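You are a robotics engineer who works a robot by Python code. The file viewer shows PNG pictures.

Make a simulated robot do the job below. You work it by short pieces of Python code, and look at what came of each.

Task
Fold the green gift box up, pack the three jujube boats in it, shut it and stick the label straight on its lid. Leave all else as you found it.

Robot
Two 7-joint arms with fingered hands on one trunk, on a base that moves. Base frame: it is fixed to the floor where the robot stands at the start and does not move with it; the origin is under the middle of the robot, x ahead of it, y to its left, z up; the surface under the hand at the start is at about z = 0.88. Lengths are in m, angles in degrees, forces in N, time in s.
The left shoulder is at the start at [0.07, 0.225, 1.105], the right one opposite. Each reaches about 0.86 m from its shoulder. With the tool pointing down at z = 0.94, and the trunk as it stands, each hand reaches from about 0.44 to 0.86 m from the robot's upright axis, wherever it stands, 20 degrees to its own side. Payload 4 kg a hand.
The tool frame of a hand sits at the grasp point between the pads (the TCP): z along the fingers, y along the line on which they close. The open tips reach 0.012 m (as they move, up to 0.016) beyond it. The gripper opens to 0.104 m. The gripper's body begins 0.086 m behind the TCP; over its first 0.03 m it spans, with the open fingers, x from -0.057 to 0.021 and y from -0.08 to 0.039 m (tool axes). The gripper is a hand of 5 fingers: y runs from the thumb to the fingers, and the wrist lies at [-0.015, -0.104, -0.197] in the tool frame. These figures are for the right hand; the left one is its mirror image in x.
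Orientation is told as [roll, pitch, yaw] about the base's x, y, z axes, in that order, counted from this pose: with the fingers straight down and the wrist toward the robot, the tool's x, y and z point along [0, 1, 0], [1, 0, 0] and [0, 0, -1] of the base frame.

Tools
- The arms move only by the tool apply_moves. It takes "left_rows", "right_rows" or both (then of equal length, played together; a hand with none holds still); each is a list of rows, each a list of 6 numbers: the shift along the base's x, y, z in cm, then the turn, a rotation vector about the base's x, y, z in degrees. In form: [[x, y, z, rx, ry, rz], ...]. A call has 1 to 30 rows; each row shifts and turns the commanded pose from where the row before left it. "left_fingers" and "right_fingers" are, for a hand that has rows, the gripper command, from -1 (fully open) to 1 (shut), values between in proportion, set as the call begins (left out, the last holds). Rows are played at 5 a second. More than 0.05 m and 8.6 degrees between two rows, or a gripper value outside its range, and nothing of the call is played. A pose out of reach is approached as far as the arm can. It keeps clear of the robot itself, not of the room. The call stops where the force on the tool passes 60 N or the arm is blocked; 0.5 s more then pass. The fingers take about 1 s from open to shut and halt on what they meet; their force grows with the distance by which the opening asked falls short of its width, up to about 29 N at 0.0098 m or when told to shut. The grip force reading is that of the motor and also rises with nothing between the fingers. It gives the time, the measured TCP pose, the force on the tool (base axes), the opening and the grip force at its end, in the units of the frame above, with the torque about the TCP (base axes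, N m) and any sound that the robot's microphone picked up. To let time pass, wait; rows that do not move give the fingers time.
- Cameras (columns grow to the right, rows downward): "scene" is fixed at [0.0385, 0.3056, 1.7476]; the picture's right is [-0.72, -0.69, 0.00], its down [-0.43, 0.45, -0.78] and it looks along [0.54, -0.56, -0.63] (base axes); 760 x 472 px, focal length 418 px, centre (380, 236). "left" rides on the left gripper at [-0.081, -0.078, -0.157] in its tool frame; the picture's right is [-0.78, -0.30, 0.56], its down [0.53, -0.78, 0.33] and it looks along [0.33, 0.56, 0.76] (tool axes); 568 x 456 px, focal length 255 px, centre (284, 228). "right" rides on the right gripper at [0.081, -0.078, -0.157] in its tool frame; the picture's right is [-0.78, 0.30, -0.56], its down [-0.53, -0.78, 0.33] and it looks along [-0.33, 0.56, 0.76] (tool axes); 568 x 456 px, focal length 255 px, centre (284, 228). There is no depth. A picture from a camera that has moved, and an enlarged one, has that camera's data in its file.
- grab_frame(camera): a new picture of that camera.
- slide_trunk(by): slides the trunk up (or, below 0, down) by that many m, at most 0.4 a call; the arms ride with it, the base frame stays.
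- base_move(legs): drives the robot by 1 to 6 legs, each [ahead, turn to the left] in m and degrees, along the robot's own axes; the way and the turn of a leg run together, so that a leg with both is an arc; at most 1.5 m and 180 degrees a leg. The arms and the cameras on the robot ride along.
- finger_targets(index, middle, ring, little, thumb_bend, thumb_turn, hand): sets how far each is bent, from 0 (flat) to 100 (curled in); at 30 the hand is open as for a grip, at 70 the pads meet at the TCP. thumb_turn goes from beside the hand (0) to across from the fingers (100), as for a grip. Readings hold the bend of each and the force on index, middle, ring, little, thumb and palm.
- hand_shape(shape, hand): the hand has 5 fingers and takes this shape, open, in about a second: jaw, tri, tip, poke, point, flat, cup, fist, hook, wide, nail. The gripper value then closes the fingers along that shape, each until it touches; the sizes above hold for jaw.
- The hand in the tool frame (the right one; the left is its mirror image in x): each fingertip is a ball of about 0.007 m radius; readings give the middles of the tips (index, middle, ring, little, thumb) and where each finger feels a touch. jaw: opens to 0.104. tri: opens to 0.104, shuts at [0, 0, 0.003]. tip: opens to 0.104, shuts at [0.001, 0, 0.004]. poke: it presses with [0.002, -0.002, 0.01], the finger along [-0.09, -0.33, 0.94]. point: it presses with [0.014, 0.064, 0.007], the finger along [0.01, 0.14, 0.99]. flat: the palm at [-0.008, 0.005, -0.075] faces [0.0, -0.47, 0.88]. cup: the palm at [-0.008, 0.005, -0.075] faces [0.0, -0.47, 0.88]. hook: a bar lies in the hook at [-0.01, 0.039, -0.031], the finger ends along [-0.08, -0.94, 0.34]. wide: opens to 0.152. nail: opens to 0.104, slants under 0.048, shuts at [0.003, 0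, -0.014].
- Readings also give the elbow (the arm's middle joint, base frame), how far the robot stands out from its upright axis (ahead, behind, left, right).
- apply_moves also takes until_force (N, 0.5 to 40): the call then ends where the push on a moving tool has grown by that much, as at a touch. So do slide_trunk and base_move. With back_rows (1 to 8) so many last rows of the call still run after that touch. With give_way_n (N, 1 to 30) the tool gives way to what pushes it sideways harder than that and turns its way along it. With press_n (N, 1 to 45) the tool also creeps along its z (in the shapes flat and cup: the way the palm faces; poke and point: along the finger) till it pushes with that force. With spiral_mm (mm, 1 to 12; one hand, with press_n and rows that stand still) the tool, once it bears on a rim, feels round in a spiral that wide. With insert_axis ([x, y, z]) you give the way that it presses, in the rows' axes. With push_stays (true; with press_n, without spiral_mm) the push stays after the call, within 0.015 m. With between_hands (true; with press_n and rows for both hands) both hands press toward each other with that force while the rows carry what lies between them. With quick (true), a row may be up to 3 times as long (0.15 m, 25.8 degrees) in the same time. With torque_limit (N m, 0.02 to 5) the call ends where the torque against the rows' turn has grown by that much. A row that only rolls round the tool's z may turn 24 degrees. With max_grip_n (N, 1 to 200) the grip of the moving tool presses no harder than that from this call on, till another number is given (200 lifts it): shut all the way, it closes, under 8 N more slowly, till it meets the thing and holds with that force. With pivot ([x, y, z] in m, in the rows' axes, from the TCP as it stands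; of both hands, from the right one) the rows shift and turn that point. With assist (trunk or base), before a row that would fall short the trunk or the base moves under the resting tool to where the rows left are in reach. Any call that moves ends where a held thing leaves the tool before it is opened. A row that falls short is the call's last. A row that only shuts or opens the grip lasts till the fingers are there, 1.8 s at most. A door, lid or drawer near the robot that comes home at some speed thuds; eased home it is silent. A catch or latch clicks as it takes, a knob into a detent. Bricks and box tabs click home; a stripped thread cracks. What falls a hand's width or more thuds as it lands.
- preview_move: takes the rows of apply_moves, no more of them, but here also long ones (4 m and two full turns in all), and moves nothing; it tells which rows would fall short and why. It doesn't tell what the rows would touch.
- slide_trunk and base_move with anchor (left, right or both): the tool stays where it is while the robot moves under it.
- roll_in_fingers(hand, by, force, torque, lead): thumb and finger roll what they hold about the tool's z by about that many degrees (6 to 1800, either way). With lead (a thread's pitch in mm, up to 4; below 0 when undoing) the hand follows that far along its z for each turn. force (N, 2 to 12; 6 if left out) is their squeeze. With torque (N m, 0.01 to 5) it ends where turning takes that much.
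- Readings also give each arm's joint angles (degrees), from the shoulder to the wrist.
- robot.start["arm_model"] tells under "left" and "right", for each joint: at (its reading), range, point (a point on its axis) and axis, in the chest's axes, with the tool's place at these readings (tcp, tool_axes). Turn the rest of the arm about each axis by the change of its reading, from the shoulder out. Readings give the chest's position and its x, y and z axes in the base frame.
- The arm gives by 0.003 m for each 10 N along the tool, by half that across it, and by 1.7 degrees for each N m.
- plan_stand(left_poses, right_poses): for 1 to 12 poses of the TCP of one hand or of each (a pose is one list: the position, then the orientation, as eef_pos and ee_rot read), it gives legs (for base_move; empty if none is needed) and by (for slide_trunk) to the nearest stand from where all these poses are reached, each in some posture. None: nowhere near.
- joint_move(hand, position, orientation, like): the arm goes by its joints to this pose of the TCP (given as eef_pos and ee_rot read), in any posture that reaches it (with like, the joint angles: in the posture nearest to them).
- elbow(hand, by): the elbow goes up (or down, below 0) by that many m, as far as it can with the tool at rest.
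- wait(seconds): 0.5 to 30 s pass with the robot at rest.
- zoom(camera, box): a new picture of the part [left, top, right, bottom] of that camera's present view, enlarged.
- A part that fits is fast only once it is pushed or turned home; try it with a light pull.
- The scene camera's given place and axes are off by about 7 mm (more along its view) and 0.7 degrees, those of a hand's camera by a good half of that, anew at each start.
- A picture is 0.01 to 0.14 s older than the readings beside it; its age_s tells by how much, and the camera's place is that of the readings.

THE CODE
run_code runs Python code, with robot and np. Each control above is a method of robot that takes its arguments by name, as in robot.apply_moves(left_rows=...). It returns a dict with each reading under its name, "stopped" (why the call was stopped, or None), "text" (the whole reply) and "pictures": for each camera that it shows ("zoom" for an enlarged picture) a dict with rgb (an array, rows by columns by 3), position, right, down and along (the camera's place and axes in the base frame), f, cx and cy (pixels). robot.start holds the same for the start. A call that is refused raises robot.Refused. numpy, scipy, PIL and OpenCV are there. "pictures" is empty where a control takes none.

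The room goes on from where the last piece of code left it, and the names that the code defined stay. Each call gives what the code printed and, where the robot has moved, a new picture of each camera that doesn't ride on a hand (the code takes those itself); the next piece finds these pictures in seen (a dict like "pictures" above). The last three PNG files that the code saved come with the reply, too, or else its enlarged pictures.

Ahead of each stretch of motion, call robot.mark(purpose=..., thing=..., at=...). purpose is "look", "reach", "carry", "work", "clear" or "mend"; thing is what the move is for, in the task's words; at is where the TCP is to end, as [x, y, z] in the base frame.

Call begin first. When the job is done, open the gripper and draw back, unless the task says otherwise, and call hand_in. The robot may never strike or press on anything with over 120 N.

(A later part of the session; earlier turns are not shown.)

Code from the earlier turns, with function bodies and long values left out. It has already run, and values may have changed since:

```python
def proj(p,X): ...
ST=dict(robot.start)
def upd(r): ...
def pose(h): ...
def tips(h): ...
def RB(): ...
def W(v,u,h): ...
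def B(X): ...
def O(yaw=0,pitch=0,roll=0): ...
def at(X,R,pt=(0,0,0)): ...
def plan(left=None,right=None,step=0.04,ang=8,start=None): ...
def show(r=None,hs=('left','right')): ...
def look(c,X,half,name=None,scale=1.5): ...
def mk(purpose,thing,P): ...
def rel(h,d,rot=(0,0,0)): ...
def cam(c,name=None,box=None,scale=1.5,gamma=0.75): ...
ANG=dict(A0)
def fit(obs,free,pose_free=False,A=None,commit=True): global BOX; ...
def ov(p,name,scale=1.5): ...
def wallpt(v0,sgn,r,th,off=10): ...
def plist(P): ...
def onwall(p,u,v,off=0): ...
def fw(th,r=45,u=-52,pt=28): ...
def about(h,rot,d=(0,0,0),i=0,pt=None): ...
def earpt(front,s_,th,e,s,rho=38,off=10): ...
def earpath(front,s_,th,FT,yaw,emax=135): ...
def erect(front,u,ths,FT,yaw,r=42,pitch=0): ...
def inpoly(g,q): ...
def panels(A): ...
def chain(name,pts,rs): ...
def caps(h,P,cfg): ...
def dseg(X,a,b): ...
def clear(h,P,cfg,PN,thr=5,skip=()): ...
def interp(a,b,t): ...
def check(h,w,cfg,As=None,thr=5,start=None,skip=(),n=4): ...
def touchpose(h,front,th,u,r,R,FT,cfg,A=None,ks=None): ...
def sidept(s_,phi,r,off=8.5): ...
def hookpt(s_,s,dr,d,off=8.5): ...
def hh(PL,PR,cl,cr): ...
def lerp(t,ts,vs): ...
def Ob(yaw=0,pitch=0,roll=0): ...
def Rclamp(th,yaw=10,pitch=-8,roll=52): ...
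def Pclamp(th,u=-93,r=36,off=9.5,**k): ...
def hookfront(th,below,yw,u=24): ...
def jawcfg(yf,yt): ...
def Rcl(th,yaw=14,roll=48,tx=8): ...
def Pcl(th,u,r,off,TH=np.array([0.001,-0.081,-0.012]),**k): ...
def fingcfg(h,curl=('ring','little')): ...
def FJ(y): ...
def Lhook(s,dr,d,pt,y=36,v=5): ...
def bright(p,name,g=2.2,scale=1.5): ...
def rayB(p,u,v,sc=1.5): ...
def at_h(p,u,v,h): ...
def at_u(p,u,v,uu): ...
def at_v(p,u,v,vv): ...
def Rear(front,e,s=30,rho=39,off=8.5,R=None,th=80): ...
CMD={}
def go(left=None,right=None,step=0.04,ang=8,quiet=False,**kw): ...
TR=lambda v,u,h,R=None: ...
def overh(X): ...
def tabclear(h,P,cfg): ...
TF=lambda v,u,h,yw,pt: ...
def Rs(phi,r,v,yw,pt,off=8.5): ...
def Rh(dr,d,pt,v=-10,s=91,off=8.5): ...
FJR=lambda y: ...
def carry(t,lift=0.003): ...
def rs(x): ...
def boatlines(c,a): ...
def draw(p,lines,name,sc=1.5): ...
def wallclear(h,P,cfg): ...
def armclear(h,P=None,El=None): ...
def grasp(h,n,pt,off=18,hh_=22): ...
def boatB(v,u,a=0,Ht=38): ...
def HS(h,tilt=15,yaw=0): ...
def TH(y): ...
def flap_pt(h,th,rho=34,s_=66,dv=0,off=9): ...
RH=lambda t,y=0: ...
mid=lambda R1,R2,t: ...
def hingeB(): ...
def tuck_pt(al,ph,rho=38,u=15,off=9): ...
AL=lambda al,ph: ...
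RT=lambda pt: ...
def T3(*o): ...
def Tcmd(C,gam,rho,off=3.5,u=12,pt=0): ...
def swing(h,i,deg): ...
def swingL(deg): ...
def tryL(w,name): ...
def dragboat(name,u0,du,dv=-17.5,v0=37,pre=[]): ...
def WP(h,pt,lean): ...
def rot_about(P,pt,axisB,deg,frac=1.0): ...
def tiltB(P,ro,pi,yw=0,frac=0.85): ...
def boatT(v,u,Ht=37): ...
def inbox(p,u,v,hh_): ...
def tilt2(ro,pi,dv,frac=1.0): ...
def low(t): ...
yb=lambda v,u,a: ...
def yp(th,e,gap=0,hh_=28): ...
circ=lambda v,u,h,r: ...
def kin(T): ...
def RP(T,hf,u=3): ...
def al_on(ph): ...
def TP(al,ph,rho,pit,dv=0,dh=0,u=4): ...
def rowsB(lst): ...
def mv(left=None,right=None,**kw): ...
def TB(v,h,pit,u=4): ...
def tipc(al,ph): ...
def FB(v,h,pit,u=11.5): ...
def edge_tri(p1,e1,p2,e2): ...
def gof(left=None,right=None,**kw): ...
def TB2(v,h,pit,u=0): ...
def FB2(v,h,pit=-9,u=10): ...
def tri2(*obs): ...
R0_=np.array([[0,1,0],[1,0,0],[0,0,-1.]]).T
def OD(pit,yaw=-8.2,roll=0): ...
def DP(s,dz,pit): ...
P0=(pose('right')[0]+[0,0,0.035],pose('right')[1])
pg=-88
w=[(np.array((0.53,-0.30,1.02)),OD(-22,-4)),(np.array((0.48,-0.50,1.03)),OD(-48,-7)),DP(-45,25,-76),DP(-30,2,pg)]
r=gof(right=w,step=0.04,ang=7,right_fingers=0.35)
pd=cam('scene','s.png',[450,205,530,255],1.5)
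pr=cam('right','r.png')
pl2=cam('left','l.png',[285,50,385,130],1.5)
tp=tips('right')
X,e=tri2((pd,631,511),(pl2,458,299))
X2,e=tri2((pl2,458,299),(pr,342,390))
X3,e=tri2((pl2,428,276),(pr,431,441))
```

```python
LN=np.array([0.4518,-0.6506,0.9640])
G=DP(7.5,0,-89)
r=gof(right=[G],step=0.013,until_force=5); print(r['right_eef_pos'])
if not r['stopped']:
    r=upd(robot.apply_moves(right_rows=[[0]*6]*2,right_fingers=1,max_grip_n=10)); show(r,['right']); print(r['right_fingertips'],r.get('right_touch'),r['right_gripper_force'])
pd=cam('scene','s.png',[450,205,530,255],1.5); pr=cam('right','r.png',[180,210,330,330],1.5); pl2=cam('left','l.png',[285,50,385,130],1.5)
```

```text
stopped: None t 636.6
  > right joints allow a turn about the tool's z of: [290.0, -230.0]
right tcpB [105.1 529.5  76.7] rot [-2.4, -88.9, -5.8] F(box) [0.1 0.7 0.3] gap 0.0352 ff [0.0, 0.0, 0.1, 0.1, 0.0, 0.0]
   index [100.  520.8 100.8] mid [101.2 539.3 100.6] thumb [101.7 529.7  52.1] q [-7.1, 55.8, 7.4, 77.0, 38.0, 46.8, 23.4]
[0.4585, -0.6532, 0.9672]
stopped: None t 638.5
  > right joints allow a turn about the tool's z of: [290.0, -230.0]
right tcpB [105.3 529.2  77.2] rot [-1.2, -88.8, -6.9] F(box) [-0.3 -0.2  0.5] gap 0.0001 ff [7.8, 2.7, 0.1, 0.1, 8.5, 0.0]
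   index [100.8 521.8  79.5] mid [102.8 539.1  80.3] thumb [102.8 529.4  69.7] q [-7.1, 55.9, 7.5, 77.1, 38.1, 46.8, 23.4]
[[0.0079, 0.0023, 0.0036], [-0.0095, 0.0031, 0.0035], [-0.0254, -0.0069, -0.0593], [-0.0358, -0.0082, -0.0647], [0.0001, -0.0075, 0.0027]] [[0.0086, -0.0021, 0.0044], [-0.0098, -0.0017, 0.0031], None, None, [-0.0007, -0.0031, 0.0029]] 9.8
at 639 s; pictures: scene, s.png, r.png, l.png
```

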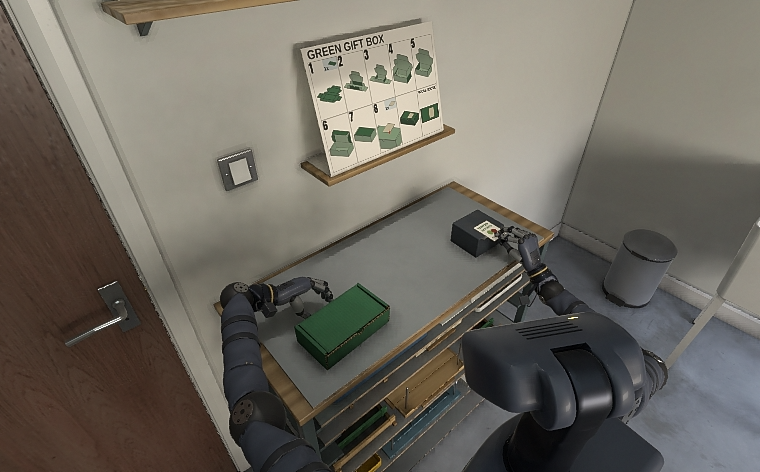

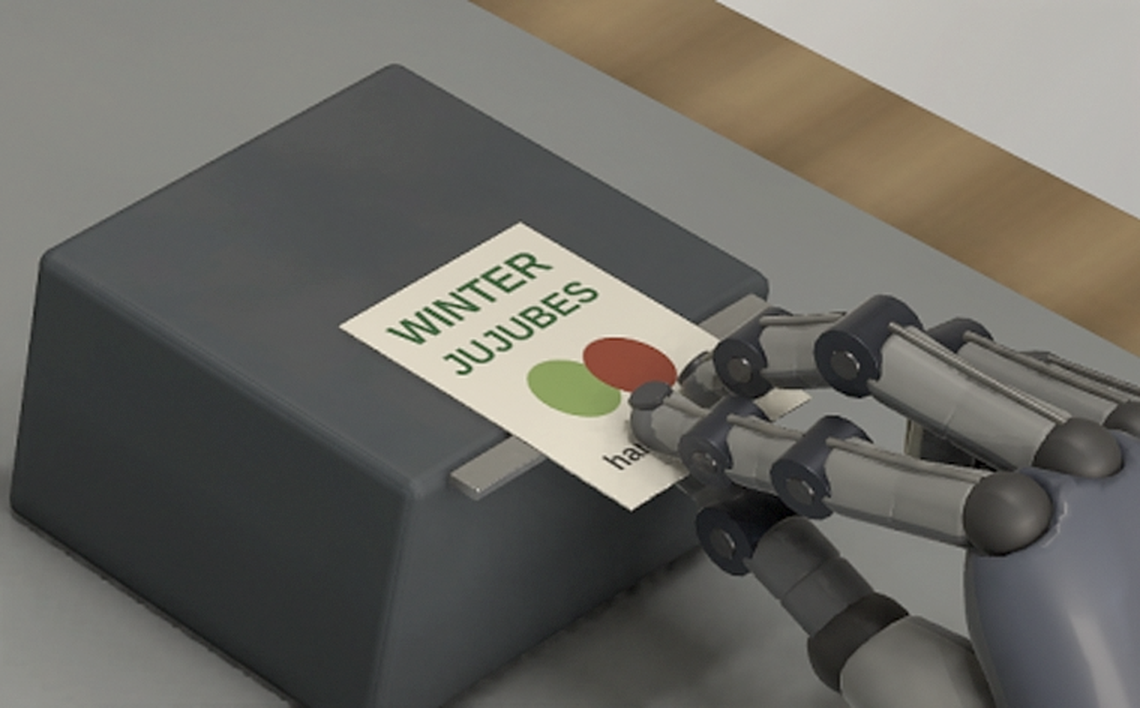

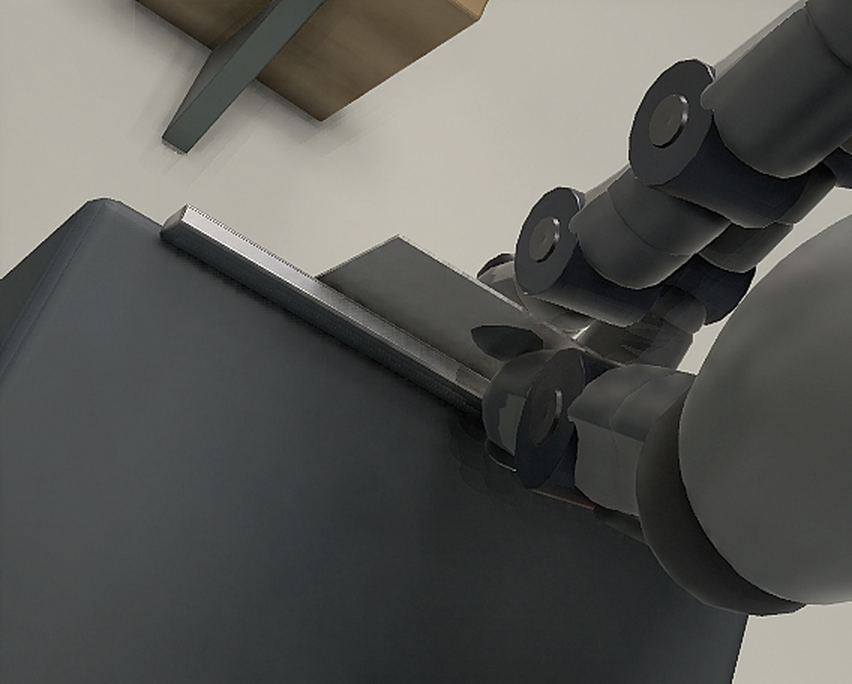

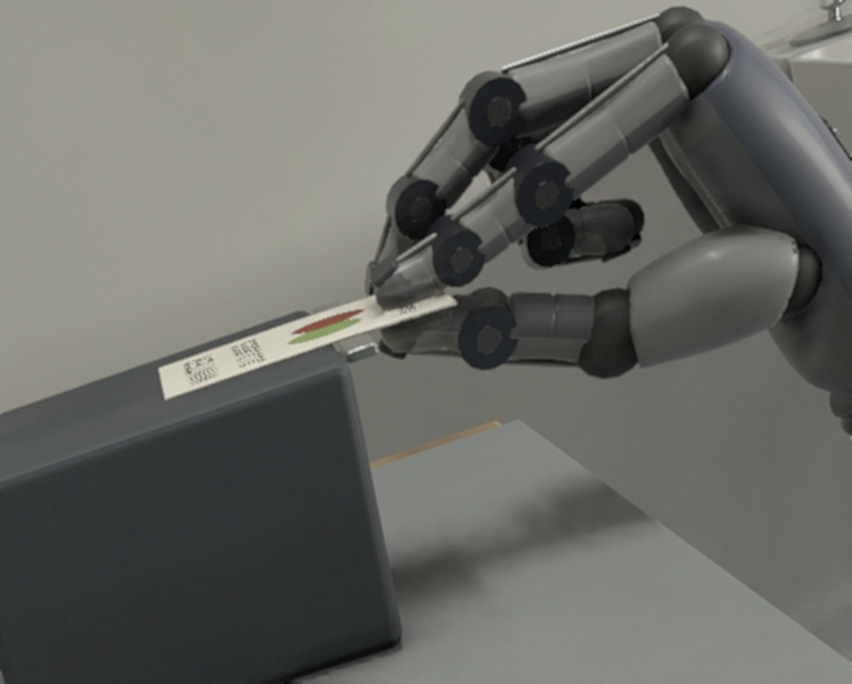

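```python
w=[DP(5,10,-84),DP(1,26,-78),DP(0,45,-76)]
mk('carry','label',(W(28,18,80),O(180,-75)))
r=gof(right=w,step=0.008,ang=4,until_force=8); print(r['right_fingertips'],r.get('right_touch'),r['right_gripper_force'],r['right_ft_force'])
pd=cam('scene','s.png',[450,195,530,245],1.5); pr=cam('right','r.png',[170,200,330,330],1.5); pl2=cam('left','l.png',[275,35,375,115],1.5)
```

```text
stopped: None t 640.7
  > right joints allow a turn about the tool's z of: [310.0, -250.0]
right tcpB [112.3 528.2 118.5] rot [0.4, -76.3, -8.6] F(box) [-0.8  1.1  0.1] gap 0.0001 ff [6.6, 4.6, 0.1, 0.0, 11.5, 0.1]
   index [108.6 519.9 118.1] mid [108.5 538.3 121.1] thumb [110.9 529.5 109. ] q [-23.4, 64.0, 23.7, 90.6, 42.9, 27.3, 25.6]
[[0.0087, 0.0002, 0.0028], [-0.0095, 0.0037, 0.0042], [-0.0266, -0.0039, -0.0649], [-0.0378, -0.006, -0.071], [-0.0011, -0.0089, 0.0038]] [[0.0074, -0.0028, 0.0028], [-0.0094, -0.0008, 0.0034], None, None, [0.0006, -0.0042, 0.0029]] 10.1 [0.8, -1.1, 0.1]
at 641 s; pictures: scene, s.png, r.png, l.png
```

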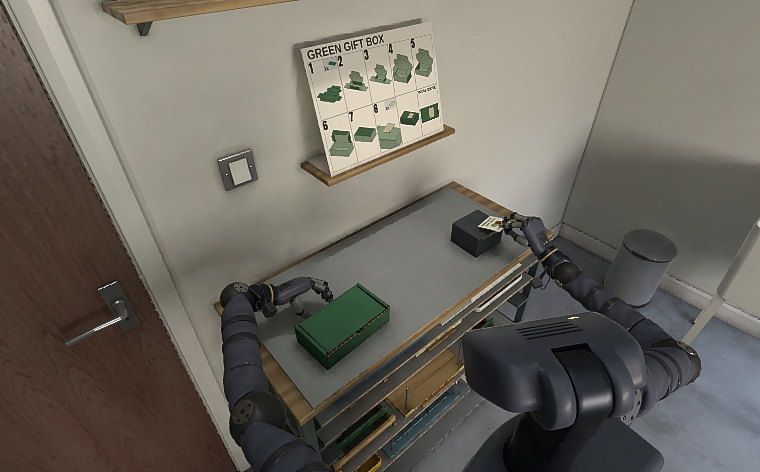

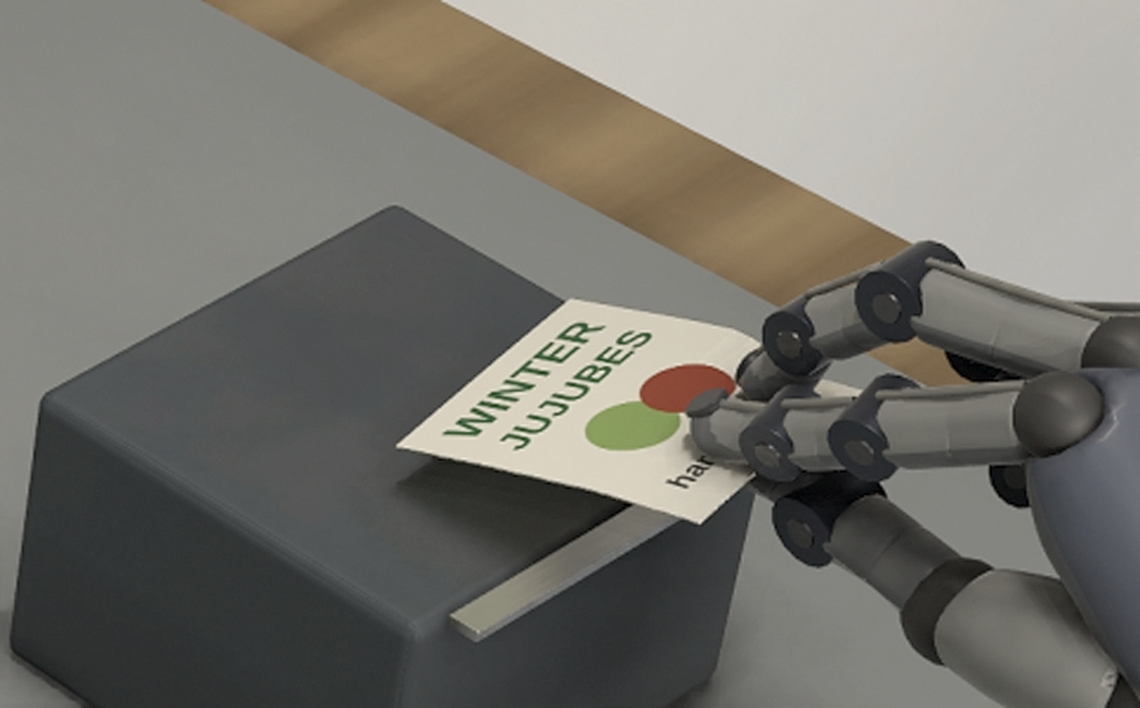

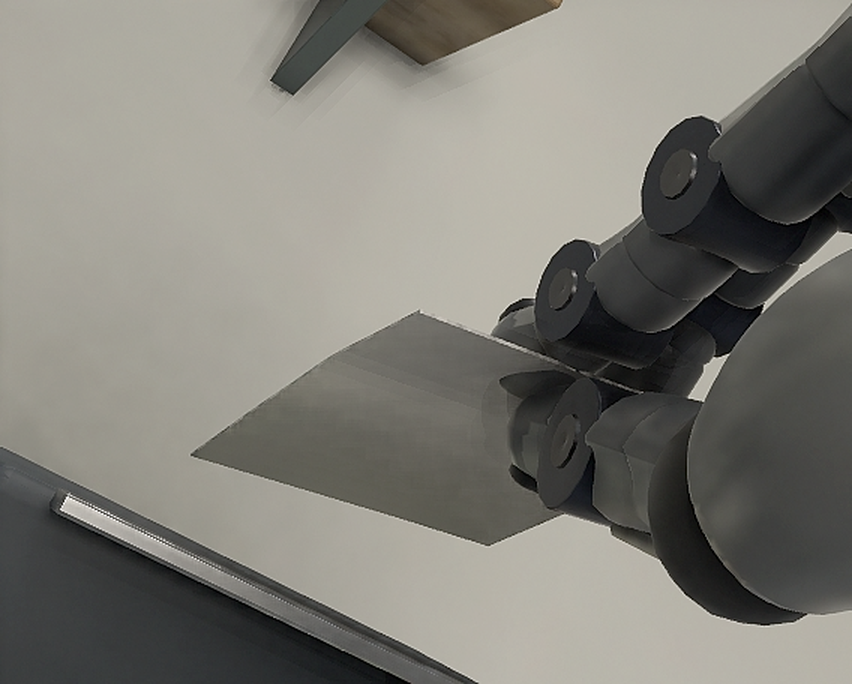

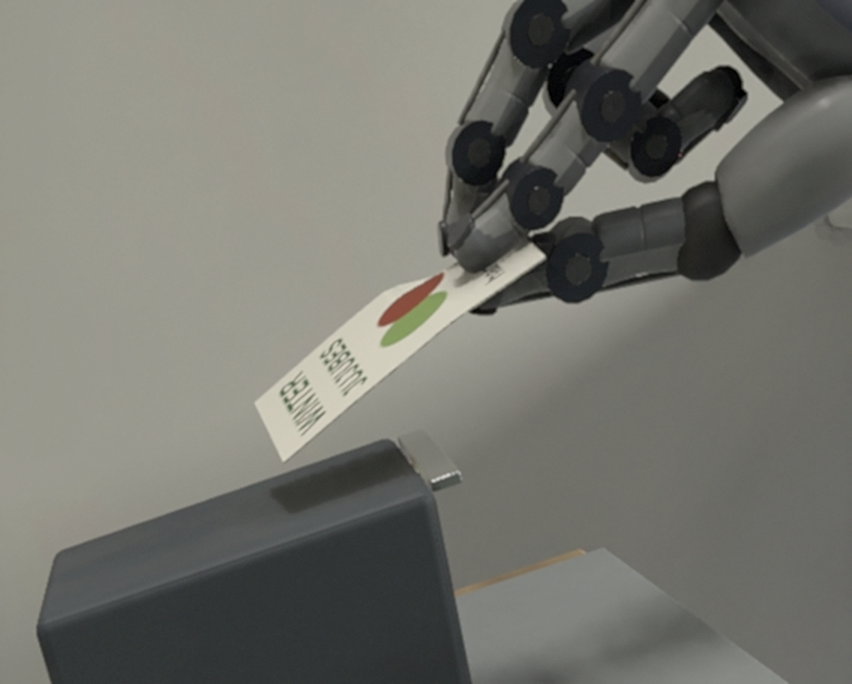

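```python
Pp,Rp=pose('right'); LT={}
for n,obs in (('farL',[(pd,397,446),(pl2,283,460),(pr,191,455)]),('farR',[(pd,571,299),(pl2,254,404),(pr,489,546)]),('nearL',[(pd,701,522),(pl2,546,258),(pr,420,311)]),('kinkL',[(pd,612,496),(pr,330,355)]),('kinkR',[(pd,735,330),(pl2,385,290)])):
    X,e=tri2(*obs); LT[n]=Rp.T@(X-Pp); print(n,np.round(X,4),e,np.round(LT[n]*1000,1))
print(np.linalg.norm(LT['farL']-LT['farR']),np.linalg.norm(LT['farL']-LT['nearL']))
p=look('scene',W(0,0,40),52,'s.png'); pl=cam('left','l.png')
```

```text
farL [ 0.5222 -0.6327  0.9772] [1.1 1.5 0.6] [ 28.8 -14.9  73.1]
farR [ 0.5179 -0.6919  0.9871] [1.1 1.3 0.3] [-30.3  -4.3  74.8]
nearL [ 0.4468 -0.6221  1.0023] [1.  1.  0.1] [28.7 -8.6 -6.8]
kinkL [ 0.4678 -0.6238  0.9953] [0.7 0.7] [ 30.  -10.4  15.2]
kinkR [ 0.476  -0.6837  1.0037] [1.1 1.1] [-28.2   1.8  29.4]
0.06016162537405448 0.08017061371295361
at 641 s; pictures: s.png, l.png
```

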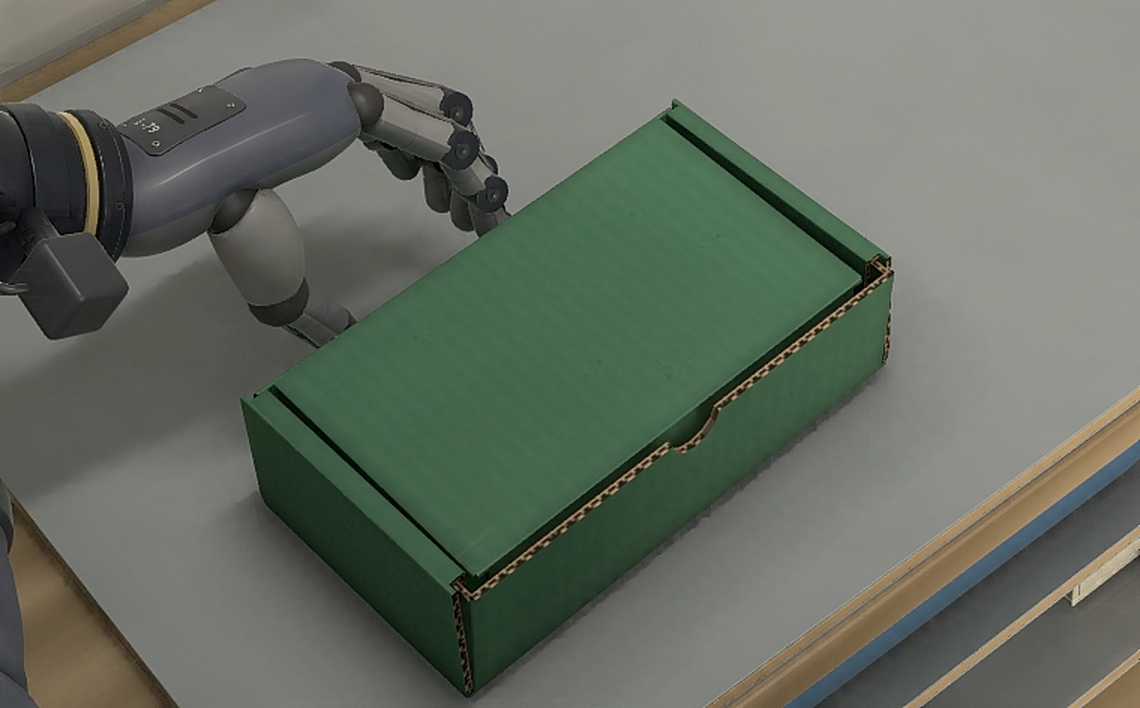

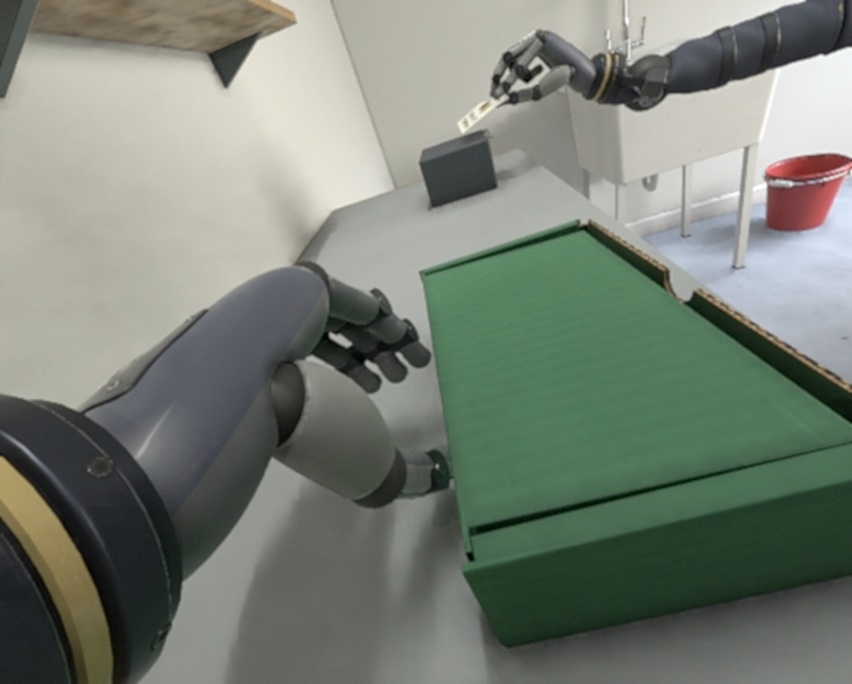

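```python
ANG.update(AL(-1,88))
A=fit([(p,1.5,{'lid0R':(273,385),'lid0L':(664,113),'lidtipR':(474,575),'lidtipL':(862,282),'cFR':(470,695),'cFL':(886,362),'cBR':(263,502),'FtopR':(468,597),'FtopL':(891,272)}),
       (pl,1.5,{'FtopL':(589,222),'nL':(667,270),'nR':(698,289),'lid0L':(426,275),'lid0R':(471,527),'lidtipL':(583,230)})],['f','b','l'],pose_free=True)
print('alpha',180-ANG['b']-ANG['l'],hingeB())
for n,a,b in (('lid0L',(664,113),(426,275)),('lid0R',(273,385),(471,527)),('lidtipL',(862,282),(583,230))):
    X,e=tri2((p,*a),(pl,*b)); print(n,B(X),e)
for n,a in (('lid0R',(273,385)),('lid0L',(664,113)),('lidtipR',(474,575)),('lidtipL',(862,282))): print(n,at_h(p,*a,58.5))
ov(p,'s.png'); ov(pl,'l.png'); print(ST['left_joint angles'])
```

```text
{'f': 85.9, 'b': 94.0, 'l': 87.3} c [ 0.5788 -0.1277  0.8905] yaw 178.3 res [ 1.   1.5 -0.1  4.3 -1.1 -0.2 -0.2 -2.1  1.4 -0.4 -0.7  2.5  1.7 -2.8
  0.4  1.1  0.5  1.   0.5  0.3 -0.8  1.4 -1.   1.9  1.8  1.9  0.1 -0.1
 -0.8  1.3]
alpha -1.28078040466157 [-55.49212639  57.36015123]
lid0L [-55.3  95.3  59.5] [0.8 0.8]
lid0R [-53.3 -94.1  60. ] [0.5 0.5]
lidtipL [56.3 91.9 55.4] [1.1 1.1]
lid0R [-54.9 -93.   58.5]
lid0L [-57.   96.4  58.5]
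lidtipR [ 58.2 -93.8  58.5]
lidtipL [59.4 88.9 58.5]
[79.4, 7.6, -66.5, 28.0, 129.3, -78.5, -59.9]
at 641 s; pictures: s.png, l.png
```

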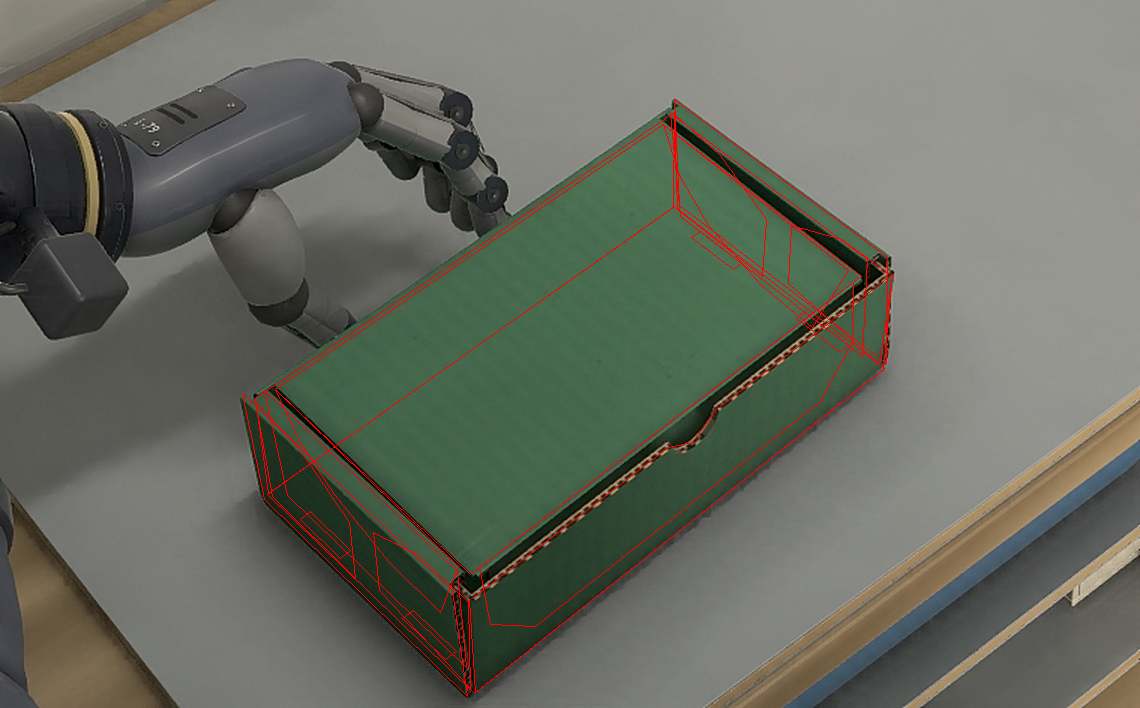

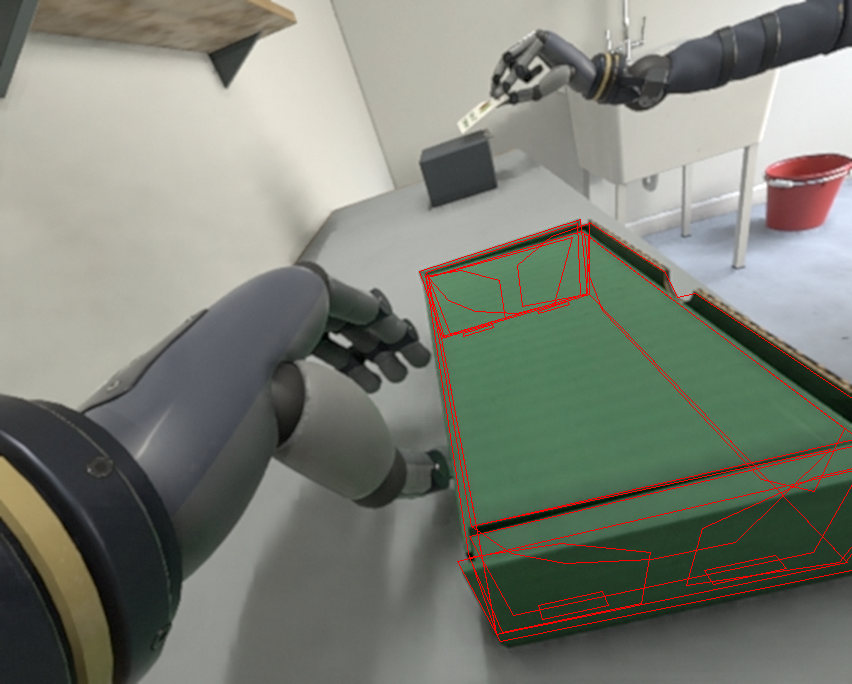

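```python
def label_pose(LT,dz,th=22,v=-40,u=18):
    a=LT['farL']-LT['farR']; a/=np.linalg.norm(a); f=LT['farL']-LT['nearL']; f=f-a*(f@a); f/=np.linalg.norm(f)
    Mt=np.array([a,f,np.cross(a,f)]).T
    t=np.radians(th); A_=RB()@np.array([0,-1.,0]); F_=RB()@np.array([-np.cos(t),0,-np.sin(t)])
    R=np.array([A_,F_,np.cross(A_,F_)]).T@Mt.T
    return at(W(v,u,59+dz),R,(LT['farL']+LT['farR'])/2)
Hv=label_pose(LT,14); Dn=label_pose(LT,0)
from scipy.spatial.transform import Rotation as Rot_
print(B(Hv[0]),np.round(Rot_.from_matrix(Hv[1]@R0_.T).as_euler('xyz',degrees=True),1))
Rm=lambda t:mid(pose('right')[1],Hv[1],t)
wr=[(np.array([0.495,-0.54,1.025]),Rm(0.3)),(np.array([0.55,-0.35,1.025]),Rm(0.7)),(Hv[0]+[0,-0.04,0.015],Hv[1]),Hv]
LO=O(90,0)
wl=[rel('left',(-9,0,6)),(W(-88,-5,75),mid(pose('left')[1],LO,0.4)),(W(-85,10,100),mid(pose('left')[1],LO,0.85)),(W(-75,18,100),LO)]
rows=plan(wl,wr,0.05,8); print(len(rows['left_rows']))
print(robot.preview_move(**rows)['text'])
print(robot.preview_move(**plan(wl+[(W(-31,18,70),LO),(W(33,18,66),LO)],wr+[Dn,(Dn[0]+[-0.05,-0.05,0.03],Dn[1])],0.08,15))['text'])
ANG.update(AL(-1.5,88)); ANG['dL']=ANG['dR']=90
check('left',wl,jawcfg(30,30)); check('right',[Hv,Dn],jawcfg(7,9),start=wr[2],thr=12)
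print(hh((W(-31,18,70),LO),Dn,jawcfg(22,22),jawcfg(7,9)))
```

```text
[ 27.6  17.  104.4] [ 28.1 -70.  -33. ]
12
every row is in reach
left fingertips at the last pose, as now bent (base frame): [[0.645, -0.177, 0.986], [0.662, -0.177, 0.986], [0.678, -0.179, 0.99], [0.693, -0.181, 1.002], [0.653, -0.118, 0.987]]
right fingertips at the last pose, as now bent (base frame): [[0.555, -0.136, 0.996], [0.556, -0.155, 0.997], [0.486, -0.165, 1.008], [0.478, -0.175, 1.006], [0.552, -0.143, 0.986]]
every row is in reach
left fingertips at the last pose, as now bent (base frame): [[0.538, -0.174, 0.952], [0.555, -0.174, 0.952], [0.571, -0.176, 0.956], [0.585, -0.178, 0.968], [0.545, -0.115, 0.953]]
right fingertips at the last pose, as now bent (base frame): [[0.505, -0.187, 1.012], [0.505, -0.205, 1.013], [0.435, -0.215, 1.024], [0.428, -0.225, 1.022], [0.501, -0.194, 1.002]]
0 {'thumb-back': 2.5}
1 {}
2 {}
3 {}
0 {}
1 {'wrist-table': 7.7, 'thumb-front': 9.3, 'thumb-lid': 11.3, 'thumb-tuck': 11.4}
(np.float64(36.2), 'index', 'ring')
at 641 s; pictures: scene
```

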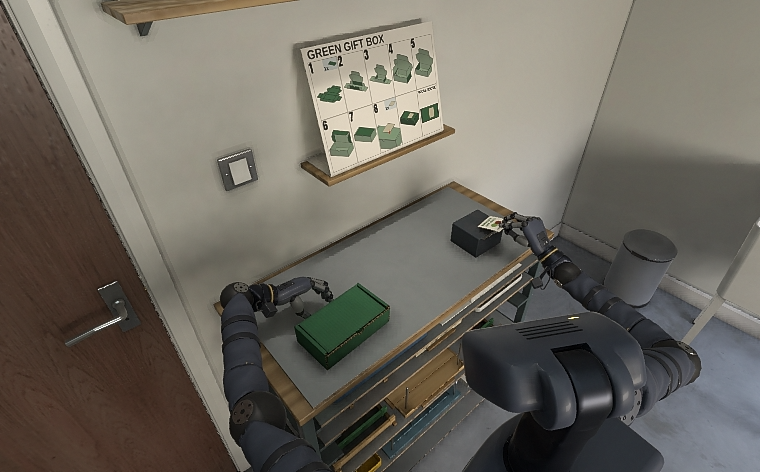

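```python
mk('carry','label',Dn)
r=gof(left=wl,right=wr,step=0.035,ang=6)
print(r['right_fingertips'],r.get('right_touch'))
if not r['stopped']:
    r=upd(robot.hand_shape(shape='tip',hand='left')); print(r['left_fingertips'])
p=look('scene',W(0,18,70),36,'s.png'); pr=cam('right','r.png',[170,200,330,330],1.5); pl=cam('left','l.png')
```

```text
stopped: None t 646.3
  > left joints allow a turn about the tool's z of: [10.0, -130.0]
  > right joints allow a turn about the tool's z of: [30.0, -250.0]
left tcpB [-72.8  17.2  98.2] rot [0.1, 0.2, -91.4] F(box) [ 0.  -0.1  0.3] gap 0.0435 ff [0.0, 0.1, 0.0, 0.0, 0.1, 0.0]
   index [-66.2  46.6  94.2] mid [-84.1  46.6  94.5] thumb [-72.3 -12.7  95.4] q [94.6, 3.9, -80.0, 40.0, 111.2, -74.1, -46.9]
right tcpB [ 26.4  17.7 104.5] rot [27.6, -70.4, -32.5] F(box) [0.5 0.2 0.3] gap 0.0001 ff [6.0, 5.4, 0.1, 0.1, 11.0, 0.0]
   index [ 21.6   9.5 105.5] mid [ 22.6  27.4 106. ] thumb [25.8 17.2 96.4] q [15.7, 13.0, -41.1, 122.6, -61.8, -48.4, 70.7]
[[0.0086, 0.0009, 0.004], [-0.009, 0.0041, 0.0035], [-0.0266, -0.0039, -0.0649], [-0.0378, -0.006, -0.071], [-0.0007, -0.0076, 0.003]] [[0.0086, -0.0038, 0.0035], [-0.0085, -0.0009, 0.0031], None, None, [0.0001, -0.0027, 0.0029]]
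[[-0.0004, 0.0572, 0.002], [0.0089, -0.004, -0.0467], [0.0257, -0.0067, -0.0526], [0.0369, -0.009, -0.057], [-0.0003, -0.0592, 0.0017]]
at 651 s; pictures: scene, s.png, r.png, l.png
```

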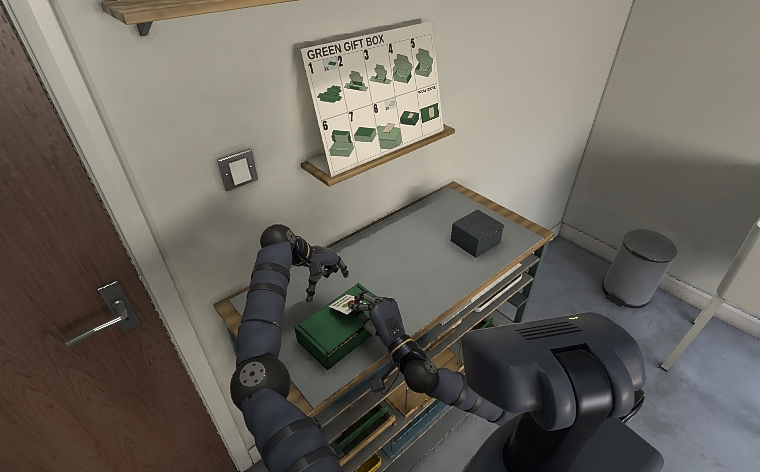

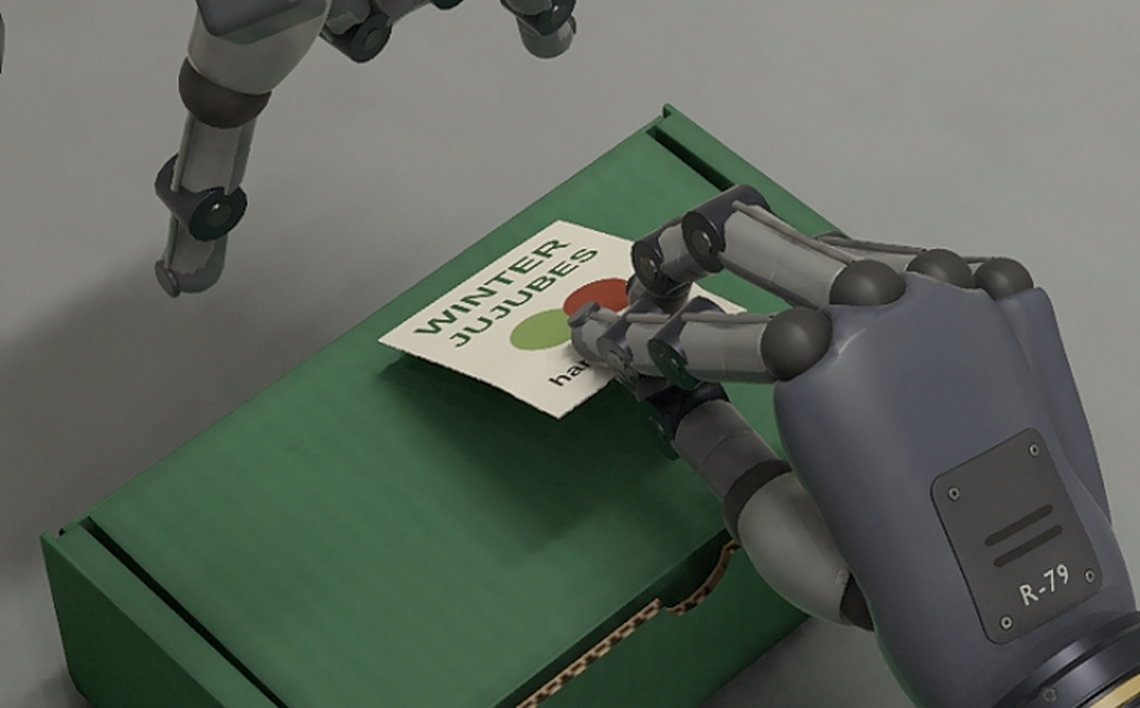

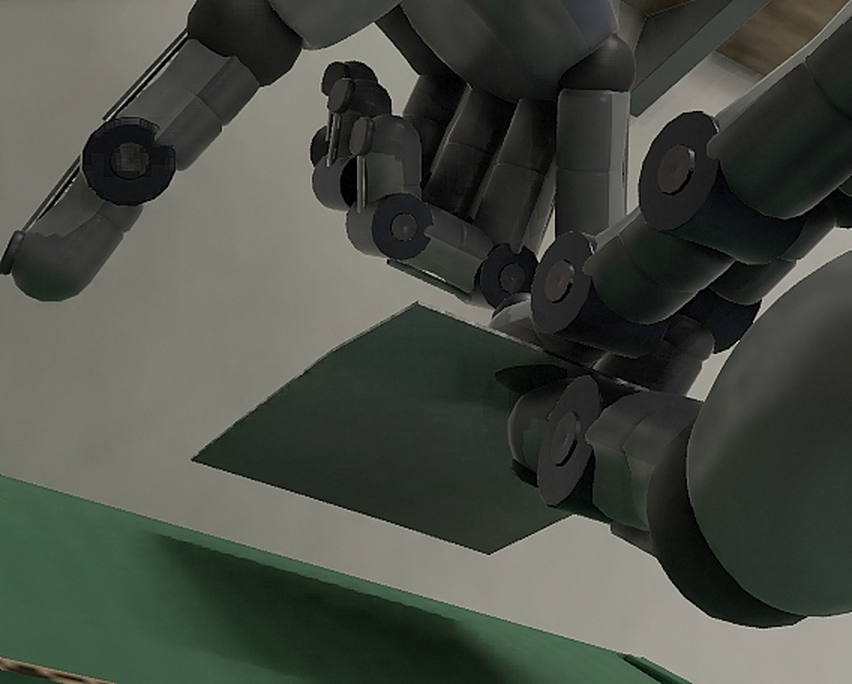

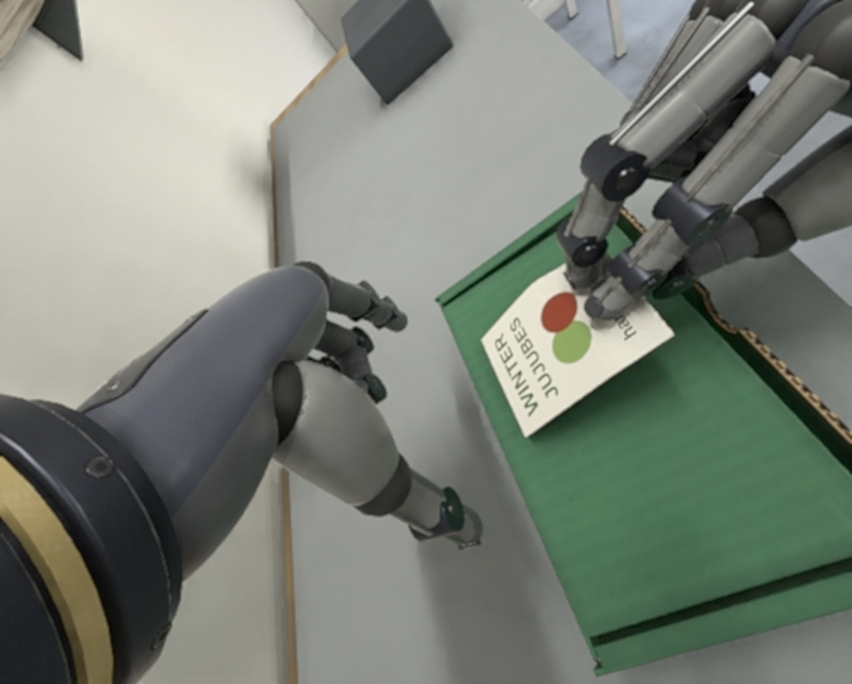

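```python
Pp,Rp=pose('right'); LT={}
for n,obs in (('farL',[(p,378,341),(pl,527,437),(pr,191,460)]),('farR',[(p,558,220),(pl,481,341),(pr,489,554)]),('nearL',[(p,559,418),(pl,674,336),(pr,417,302)])):
    X,e=tri2(*obs); LT[n]=Rp.T@(X-Pp); print(n,B(X),e,np.round(LT[n]*1000,1), 'scene+right',B(tri2(obs[0],obs[2])[0]),'left+right',B(tri2(obs[1],obs[2])[0]))
for n,obs in (('lid0L',[(p,646,131),(pl,441,305)]),('lid0R',[(p,88,516),(pl,591,637)])):
    X,e=tri2(*obs); print(n,B(X),e)
print('back edge scene',at_h(p,88,516,59.5),at_h(p,646,131,59.5),'left',at_h(pl,591,637,59.5),at_h(pl,441,305,59.5))
print('left side edge scene',at_h(p,88,516,59.5),at_h(p,290,706,57.3),'left',at_h(pl,591,637,59.5),at_h(pl,850,559,56.5))
hL=B(Pp+Rp@LT['farL'])[2];hR=B(Pp+Rp@LT['farR'])[2]
print('label scene',at_h(p,378,341,hL),at_h(p,558,220,hR),'left',at_h(pl,527,437,hL),at_h(pl,481,341,hR))
```

```text
farL [-37.9 -13.3  71.9] [0.6 0.9 0.6] [ 30.5 -17.5  70.7] scene+right [-38.8 -12.5  71.6] left+right [-37.5 -13.4  71.6]
farR [-37.9  47.   71.6] [0.2 0.4 0.4] [-28.8  -7.4  72.6] scene+right [-38.1  47.3  71.6] left+right [-37.7  46.9  71.5]
nearL [ 35.5 -14.9 103.7] [0.5 0.7 0.5] [31.3 -9.1 -8.9] scene+right [ 34.9 -14.3 103.6] left+right [ 35.9 -15.  103.3]
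lid0L [-54.2  92.4  62.1] [1.1 1.1]
lid0R [-52.1 -93.9  61.8] [0.3 0.3]
back edge scene [-54.1 -93.1  59.5] [-55.3  92.9  59.5] left [-52.6 -94.   59.5] [-55.7  96.   59.5]
left side edge scene [-54.1 -93.1  59.5] [ 24.4 -92.6  57.3] left [-52.6 -94.   59.5] [ 40.2 -93.9  56.5]
label scene [-38.6 -12.9  71.9] [-38.2  47.   71.6] left [-37.5 -14.1  71.9] [-37.8  46.5  71.6]
at 651 s; pictures: none, as the robot has not moved
```

```python
Rc=CMD['right']; R1=rot_about(Rc,(-38,17,72),(0,0,1),0.7); R1=(R1[0]+RB()@np.array([-1,1,-15.5])/1000,R1[1])
Rh=interp(Rc,R1,0.6)
mk('carry','label',R1)
r=gof(left=[(W(-50,18,96),LO),(W(-33.5,18.5,84),LO)],right=[Rh,R1],step=0.008,left_fingers=0.5)
print(r['left_fingertips'],r.get('right_touch'))
pl0=cam('left','l0.png')
if not r['stopped']:
    Lp=(W(-33.5,18.5,62),LO); mk('work','label',Lp)
    r=gof(left=[Lp],step=0.005,until_force=6); show(None,['right']); print(r.get('left_touch'),r.get('right_touch'))
p=look('scene',W(0,18,70),36,'s.png'); pl=cam('left','l.png'); pr=cam('right','r.png',[170,200,330,330],1.5)
```

```text
stopped: None t 653.2
  > left joints allow a turn about the tool's z of: [30.0, -150.0]
  > right joints allow a turn about the tool's z of: [40.0, -230.0]
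left tcpB [-32.6  18.6  81.1] rot [0.1, 0.2, -91.5] F(box) [1.3 0.1 0.3] gap 0.0244 ff [0.1, 0.1, 0.0, 0.0, 0.1, 0.1]
   index [-31.7  35.7  78. ] mid [-41.3  14.6 129.7] thumb [-32.7  -0.6  77.5] q [93.4, 11.4, -83.2, 59.1, 110.0, -67.5, -36.5]
right tcpB [26.4 19.2 91. ] rot [27.7, -70.3, -32.1] F(box) [-0.1 -0.2 -0.9] gap 0.0001 ff [6.1, 5.5, 0.1, 0.1, 11.1, 0.0]
   index [21.8 11.  92. ] mid [22.5 28.9 92.4] thumb [25.6 18.1 82.2] q [13.8, 13.9, -40.8, 121.5, -64.5, -46.4, 74.5]
[[-0.0009, 0.0171, 0.0031], [0.0088, -0.0041, -0.0485], [0.0247, -0.007, -0.0561], [0.0368, -0.0088, -0.0618], [0.0002, -0.0192, 0.0037]] [[0.0084, -0.0045, 0.0033], [-0.0073, -0.0018, 0.0031], None, None, [0.0004, -0.0033, 0.0026]]
stopped: stopped in row 5 (left hand): the force on the tool changed by as much as was asked; the commanded pose now lies on the row's line, as far along as the tool got t 654.6
  > left joints allow a turn about the tool's z of: [30.0, -150.0]
  > stopped in row 5 (left hand): the force on the tool changed by as much as was asked; the commanded pose now lies on the row's line, as far along as the tool got
left tcpB [-33.3  17.5  73.8] rot [0.1, 0.2, -91.5] F(box) [ 0.2 -0.3  0.9] gap 0.025 ff [0.1, 0.1, 0.1, 0.1, 1.3, 0.1]
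   index [-33.2  37.3  69.9] mid [-41.8  13.7 121.4] thumb [-32.3  -4.3  70.8] q [92.3, 11.7, -83.0, 59.5, 109.2, -67.1, -36.6]
right tcpB [26.9 18.3 89.9] rot [27.7, -70.3, -32.1] F(box) [ 0.1 -0.3  0.1] gap 0.0001 ff [5.9, 5.3, 0.0, 0.0, 11.4, 0.0]
   index [22.2 10.  90.9] mid [23.  27.9 91.3] thumb [26.1 17.1 81.1] q [13.8, 13.8, -40.8, 121.3, -64.7, -46.3, 74.6]
[None, None, None, None, [-0.0045, -0.0239, 0.0116]] [[0.0078, -0.0041, 0.003], [-0.0086, -0.0016, 0.0029], None, None, [-0.0001, -0.0026, 0.0033]]
at 655 s; pictures: scene, s.png, l.png, r.png
```

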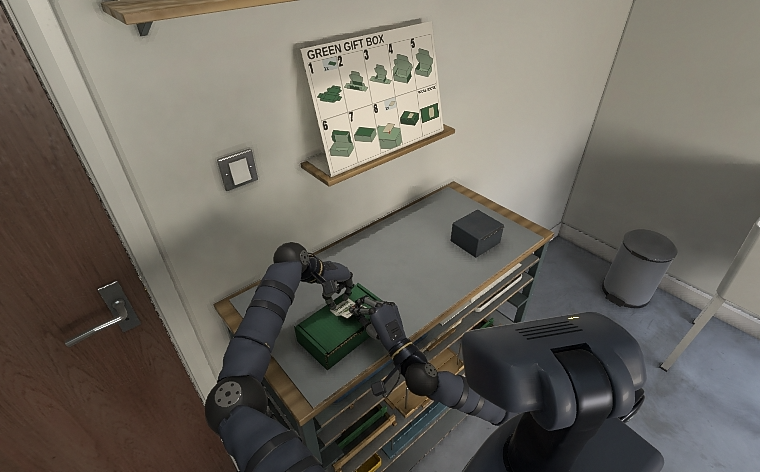

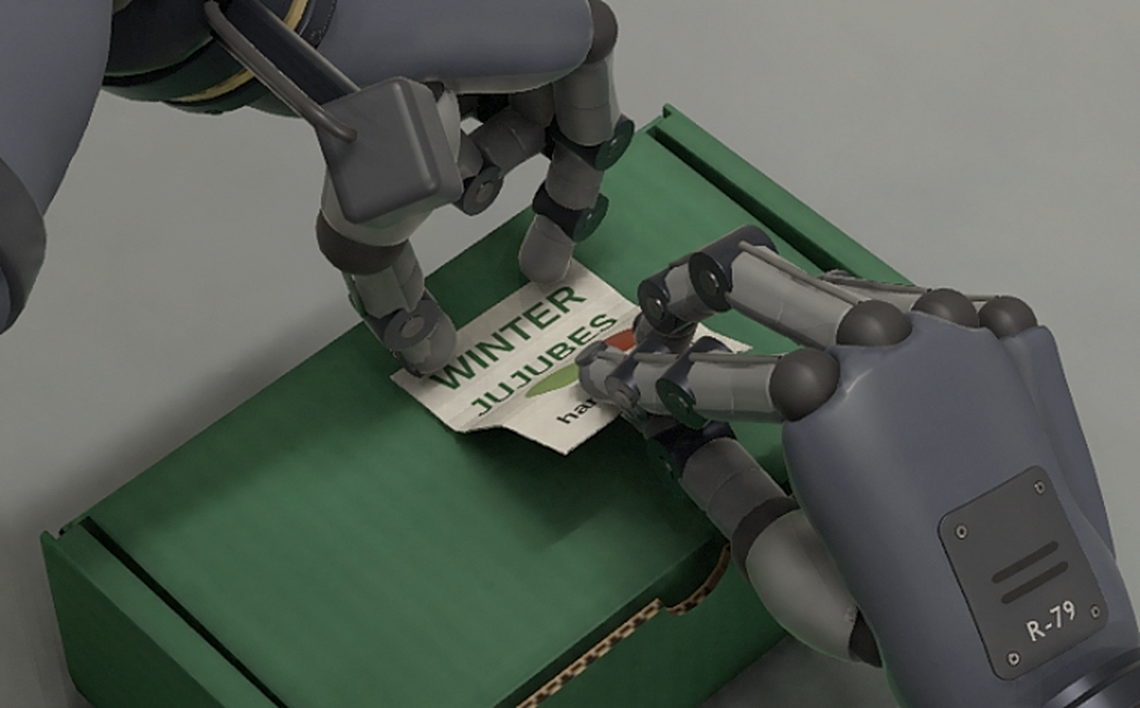

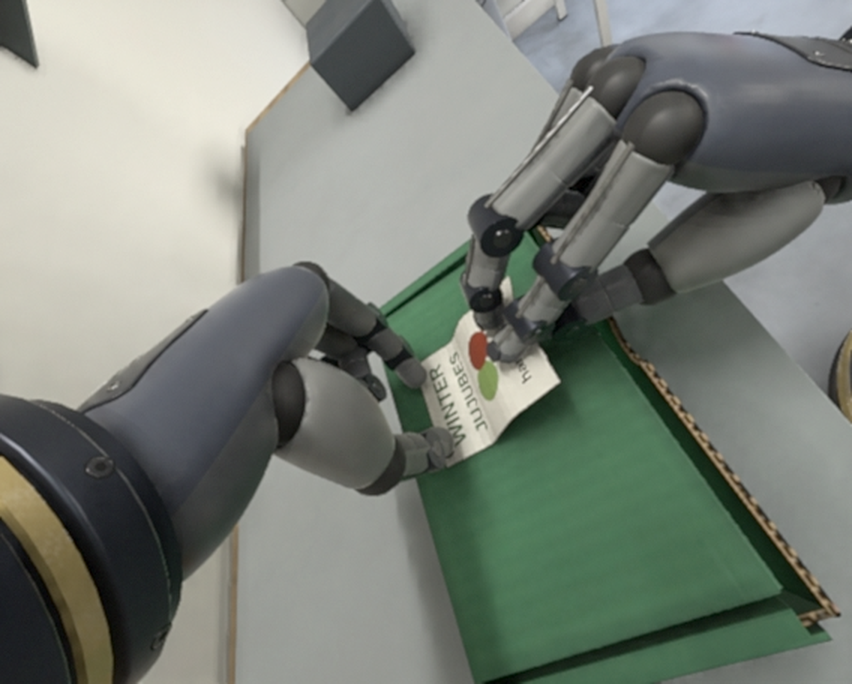

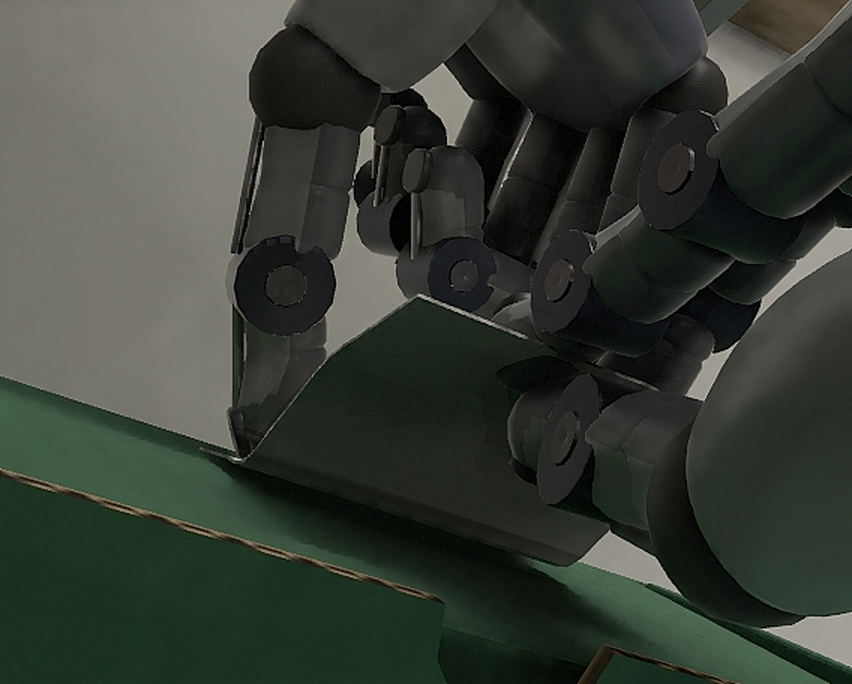

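```python
pz=look('scene',W(-15,18,65),17,'s.png')
print('far edge',at_h(p,389,376,60),at_h(p,574,259,60),'kink',at_h(p,459,432,60))
print('left cam',at_h(pl,447,467,60),at_h(pl,495,441,60),at_h(pl,420,361,60))
print('lid back',at_h(p,82,516,59.5),at_h(p,648,131,59.5),'side',at_h(p,288,706,57.3))
plz=cam('left','l.png',[255,180,405,320],1.5)
```

```text
far edge [-36.5 -12.3  60. ] [-33.5  47.6  60. ] kink [ -9.7 -11.7  60. ]
left cam [-37.3 -12.8  60. ] [ -8.9 -12.5  60. ] [-32.2  48.9  60. ]
lid back [-55.2 -94.2  59.5] [-55.   93.3  59.5] side [ 24.  -93.   57.3]
at 655 s; pictures: s.png, l.png
```

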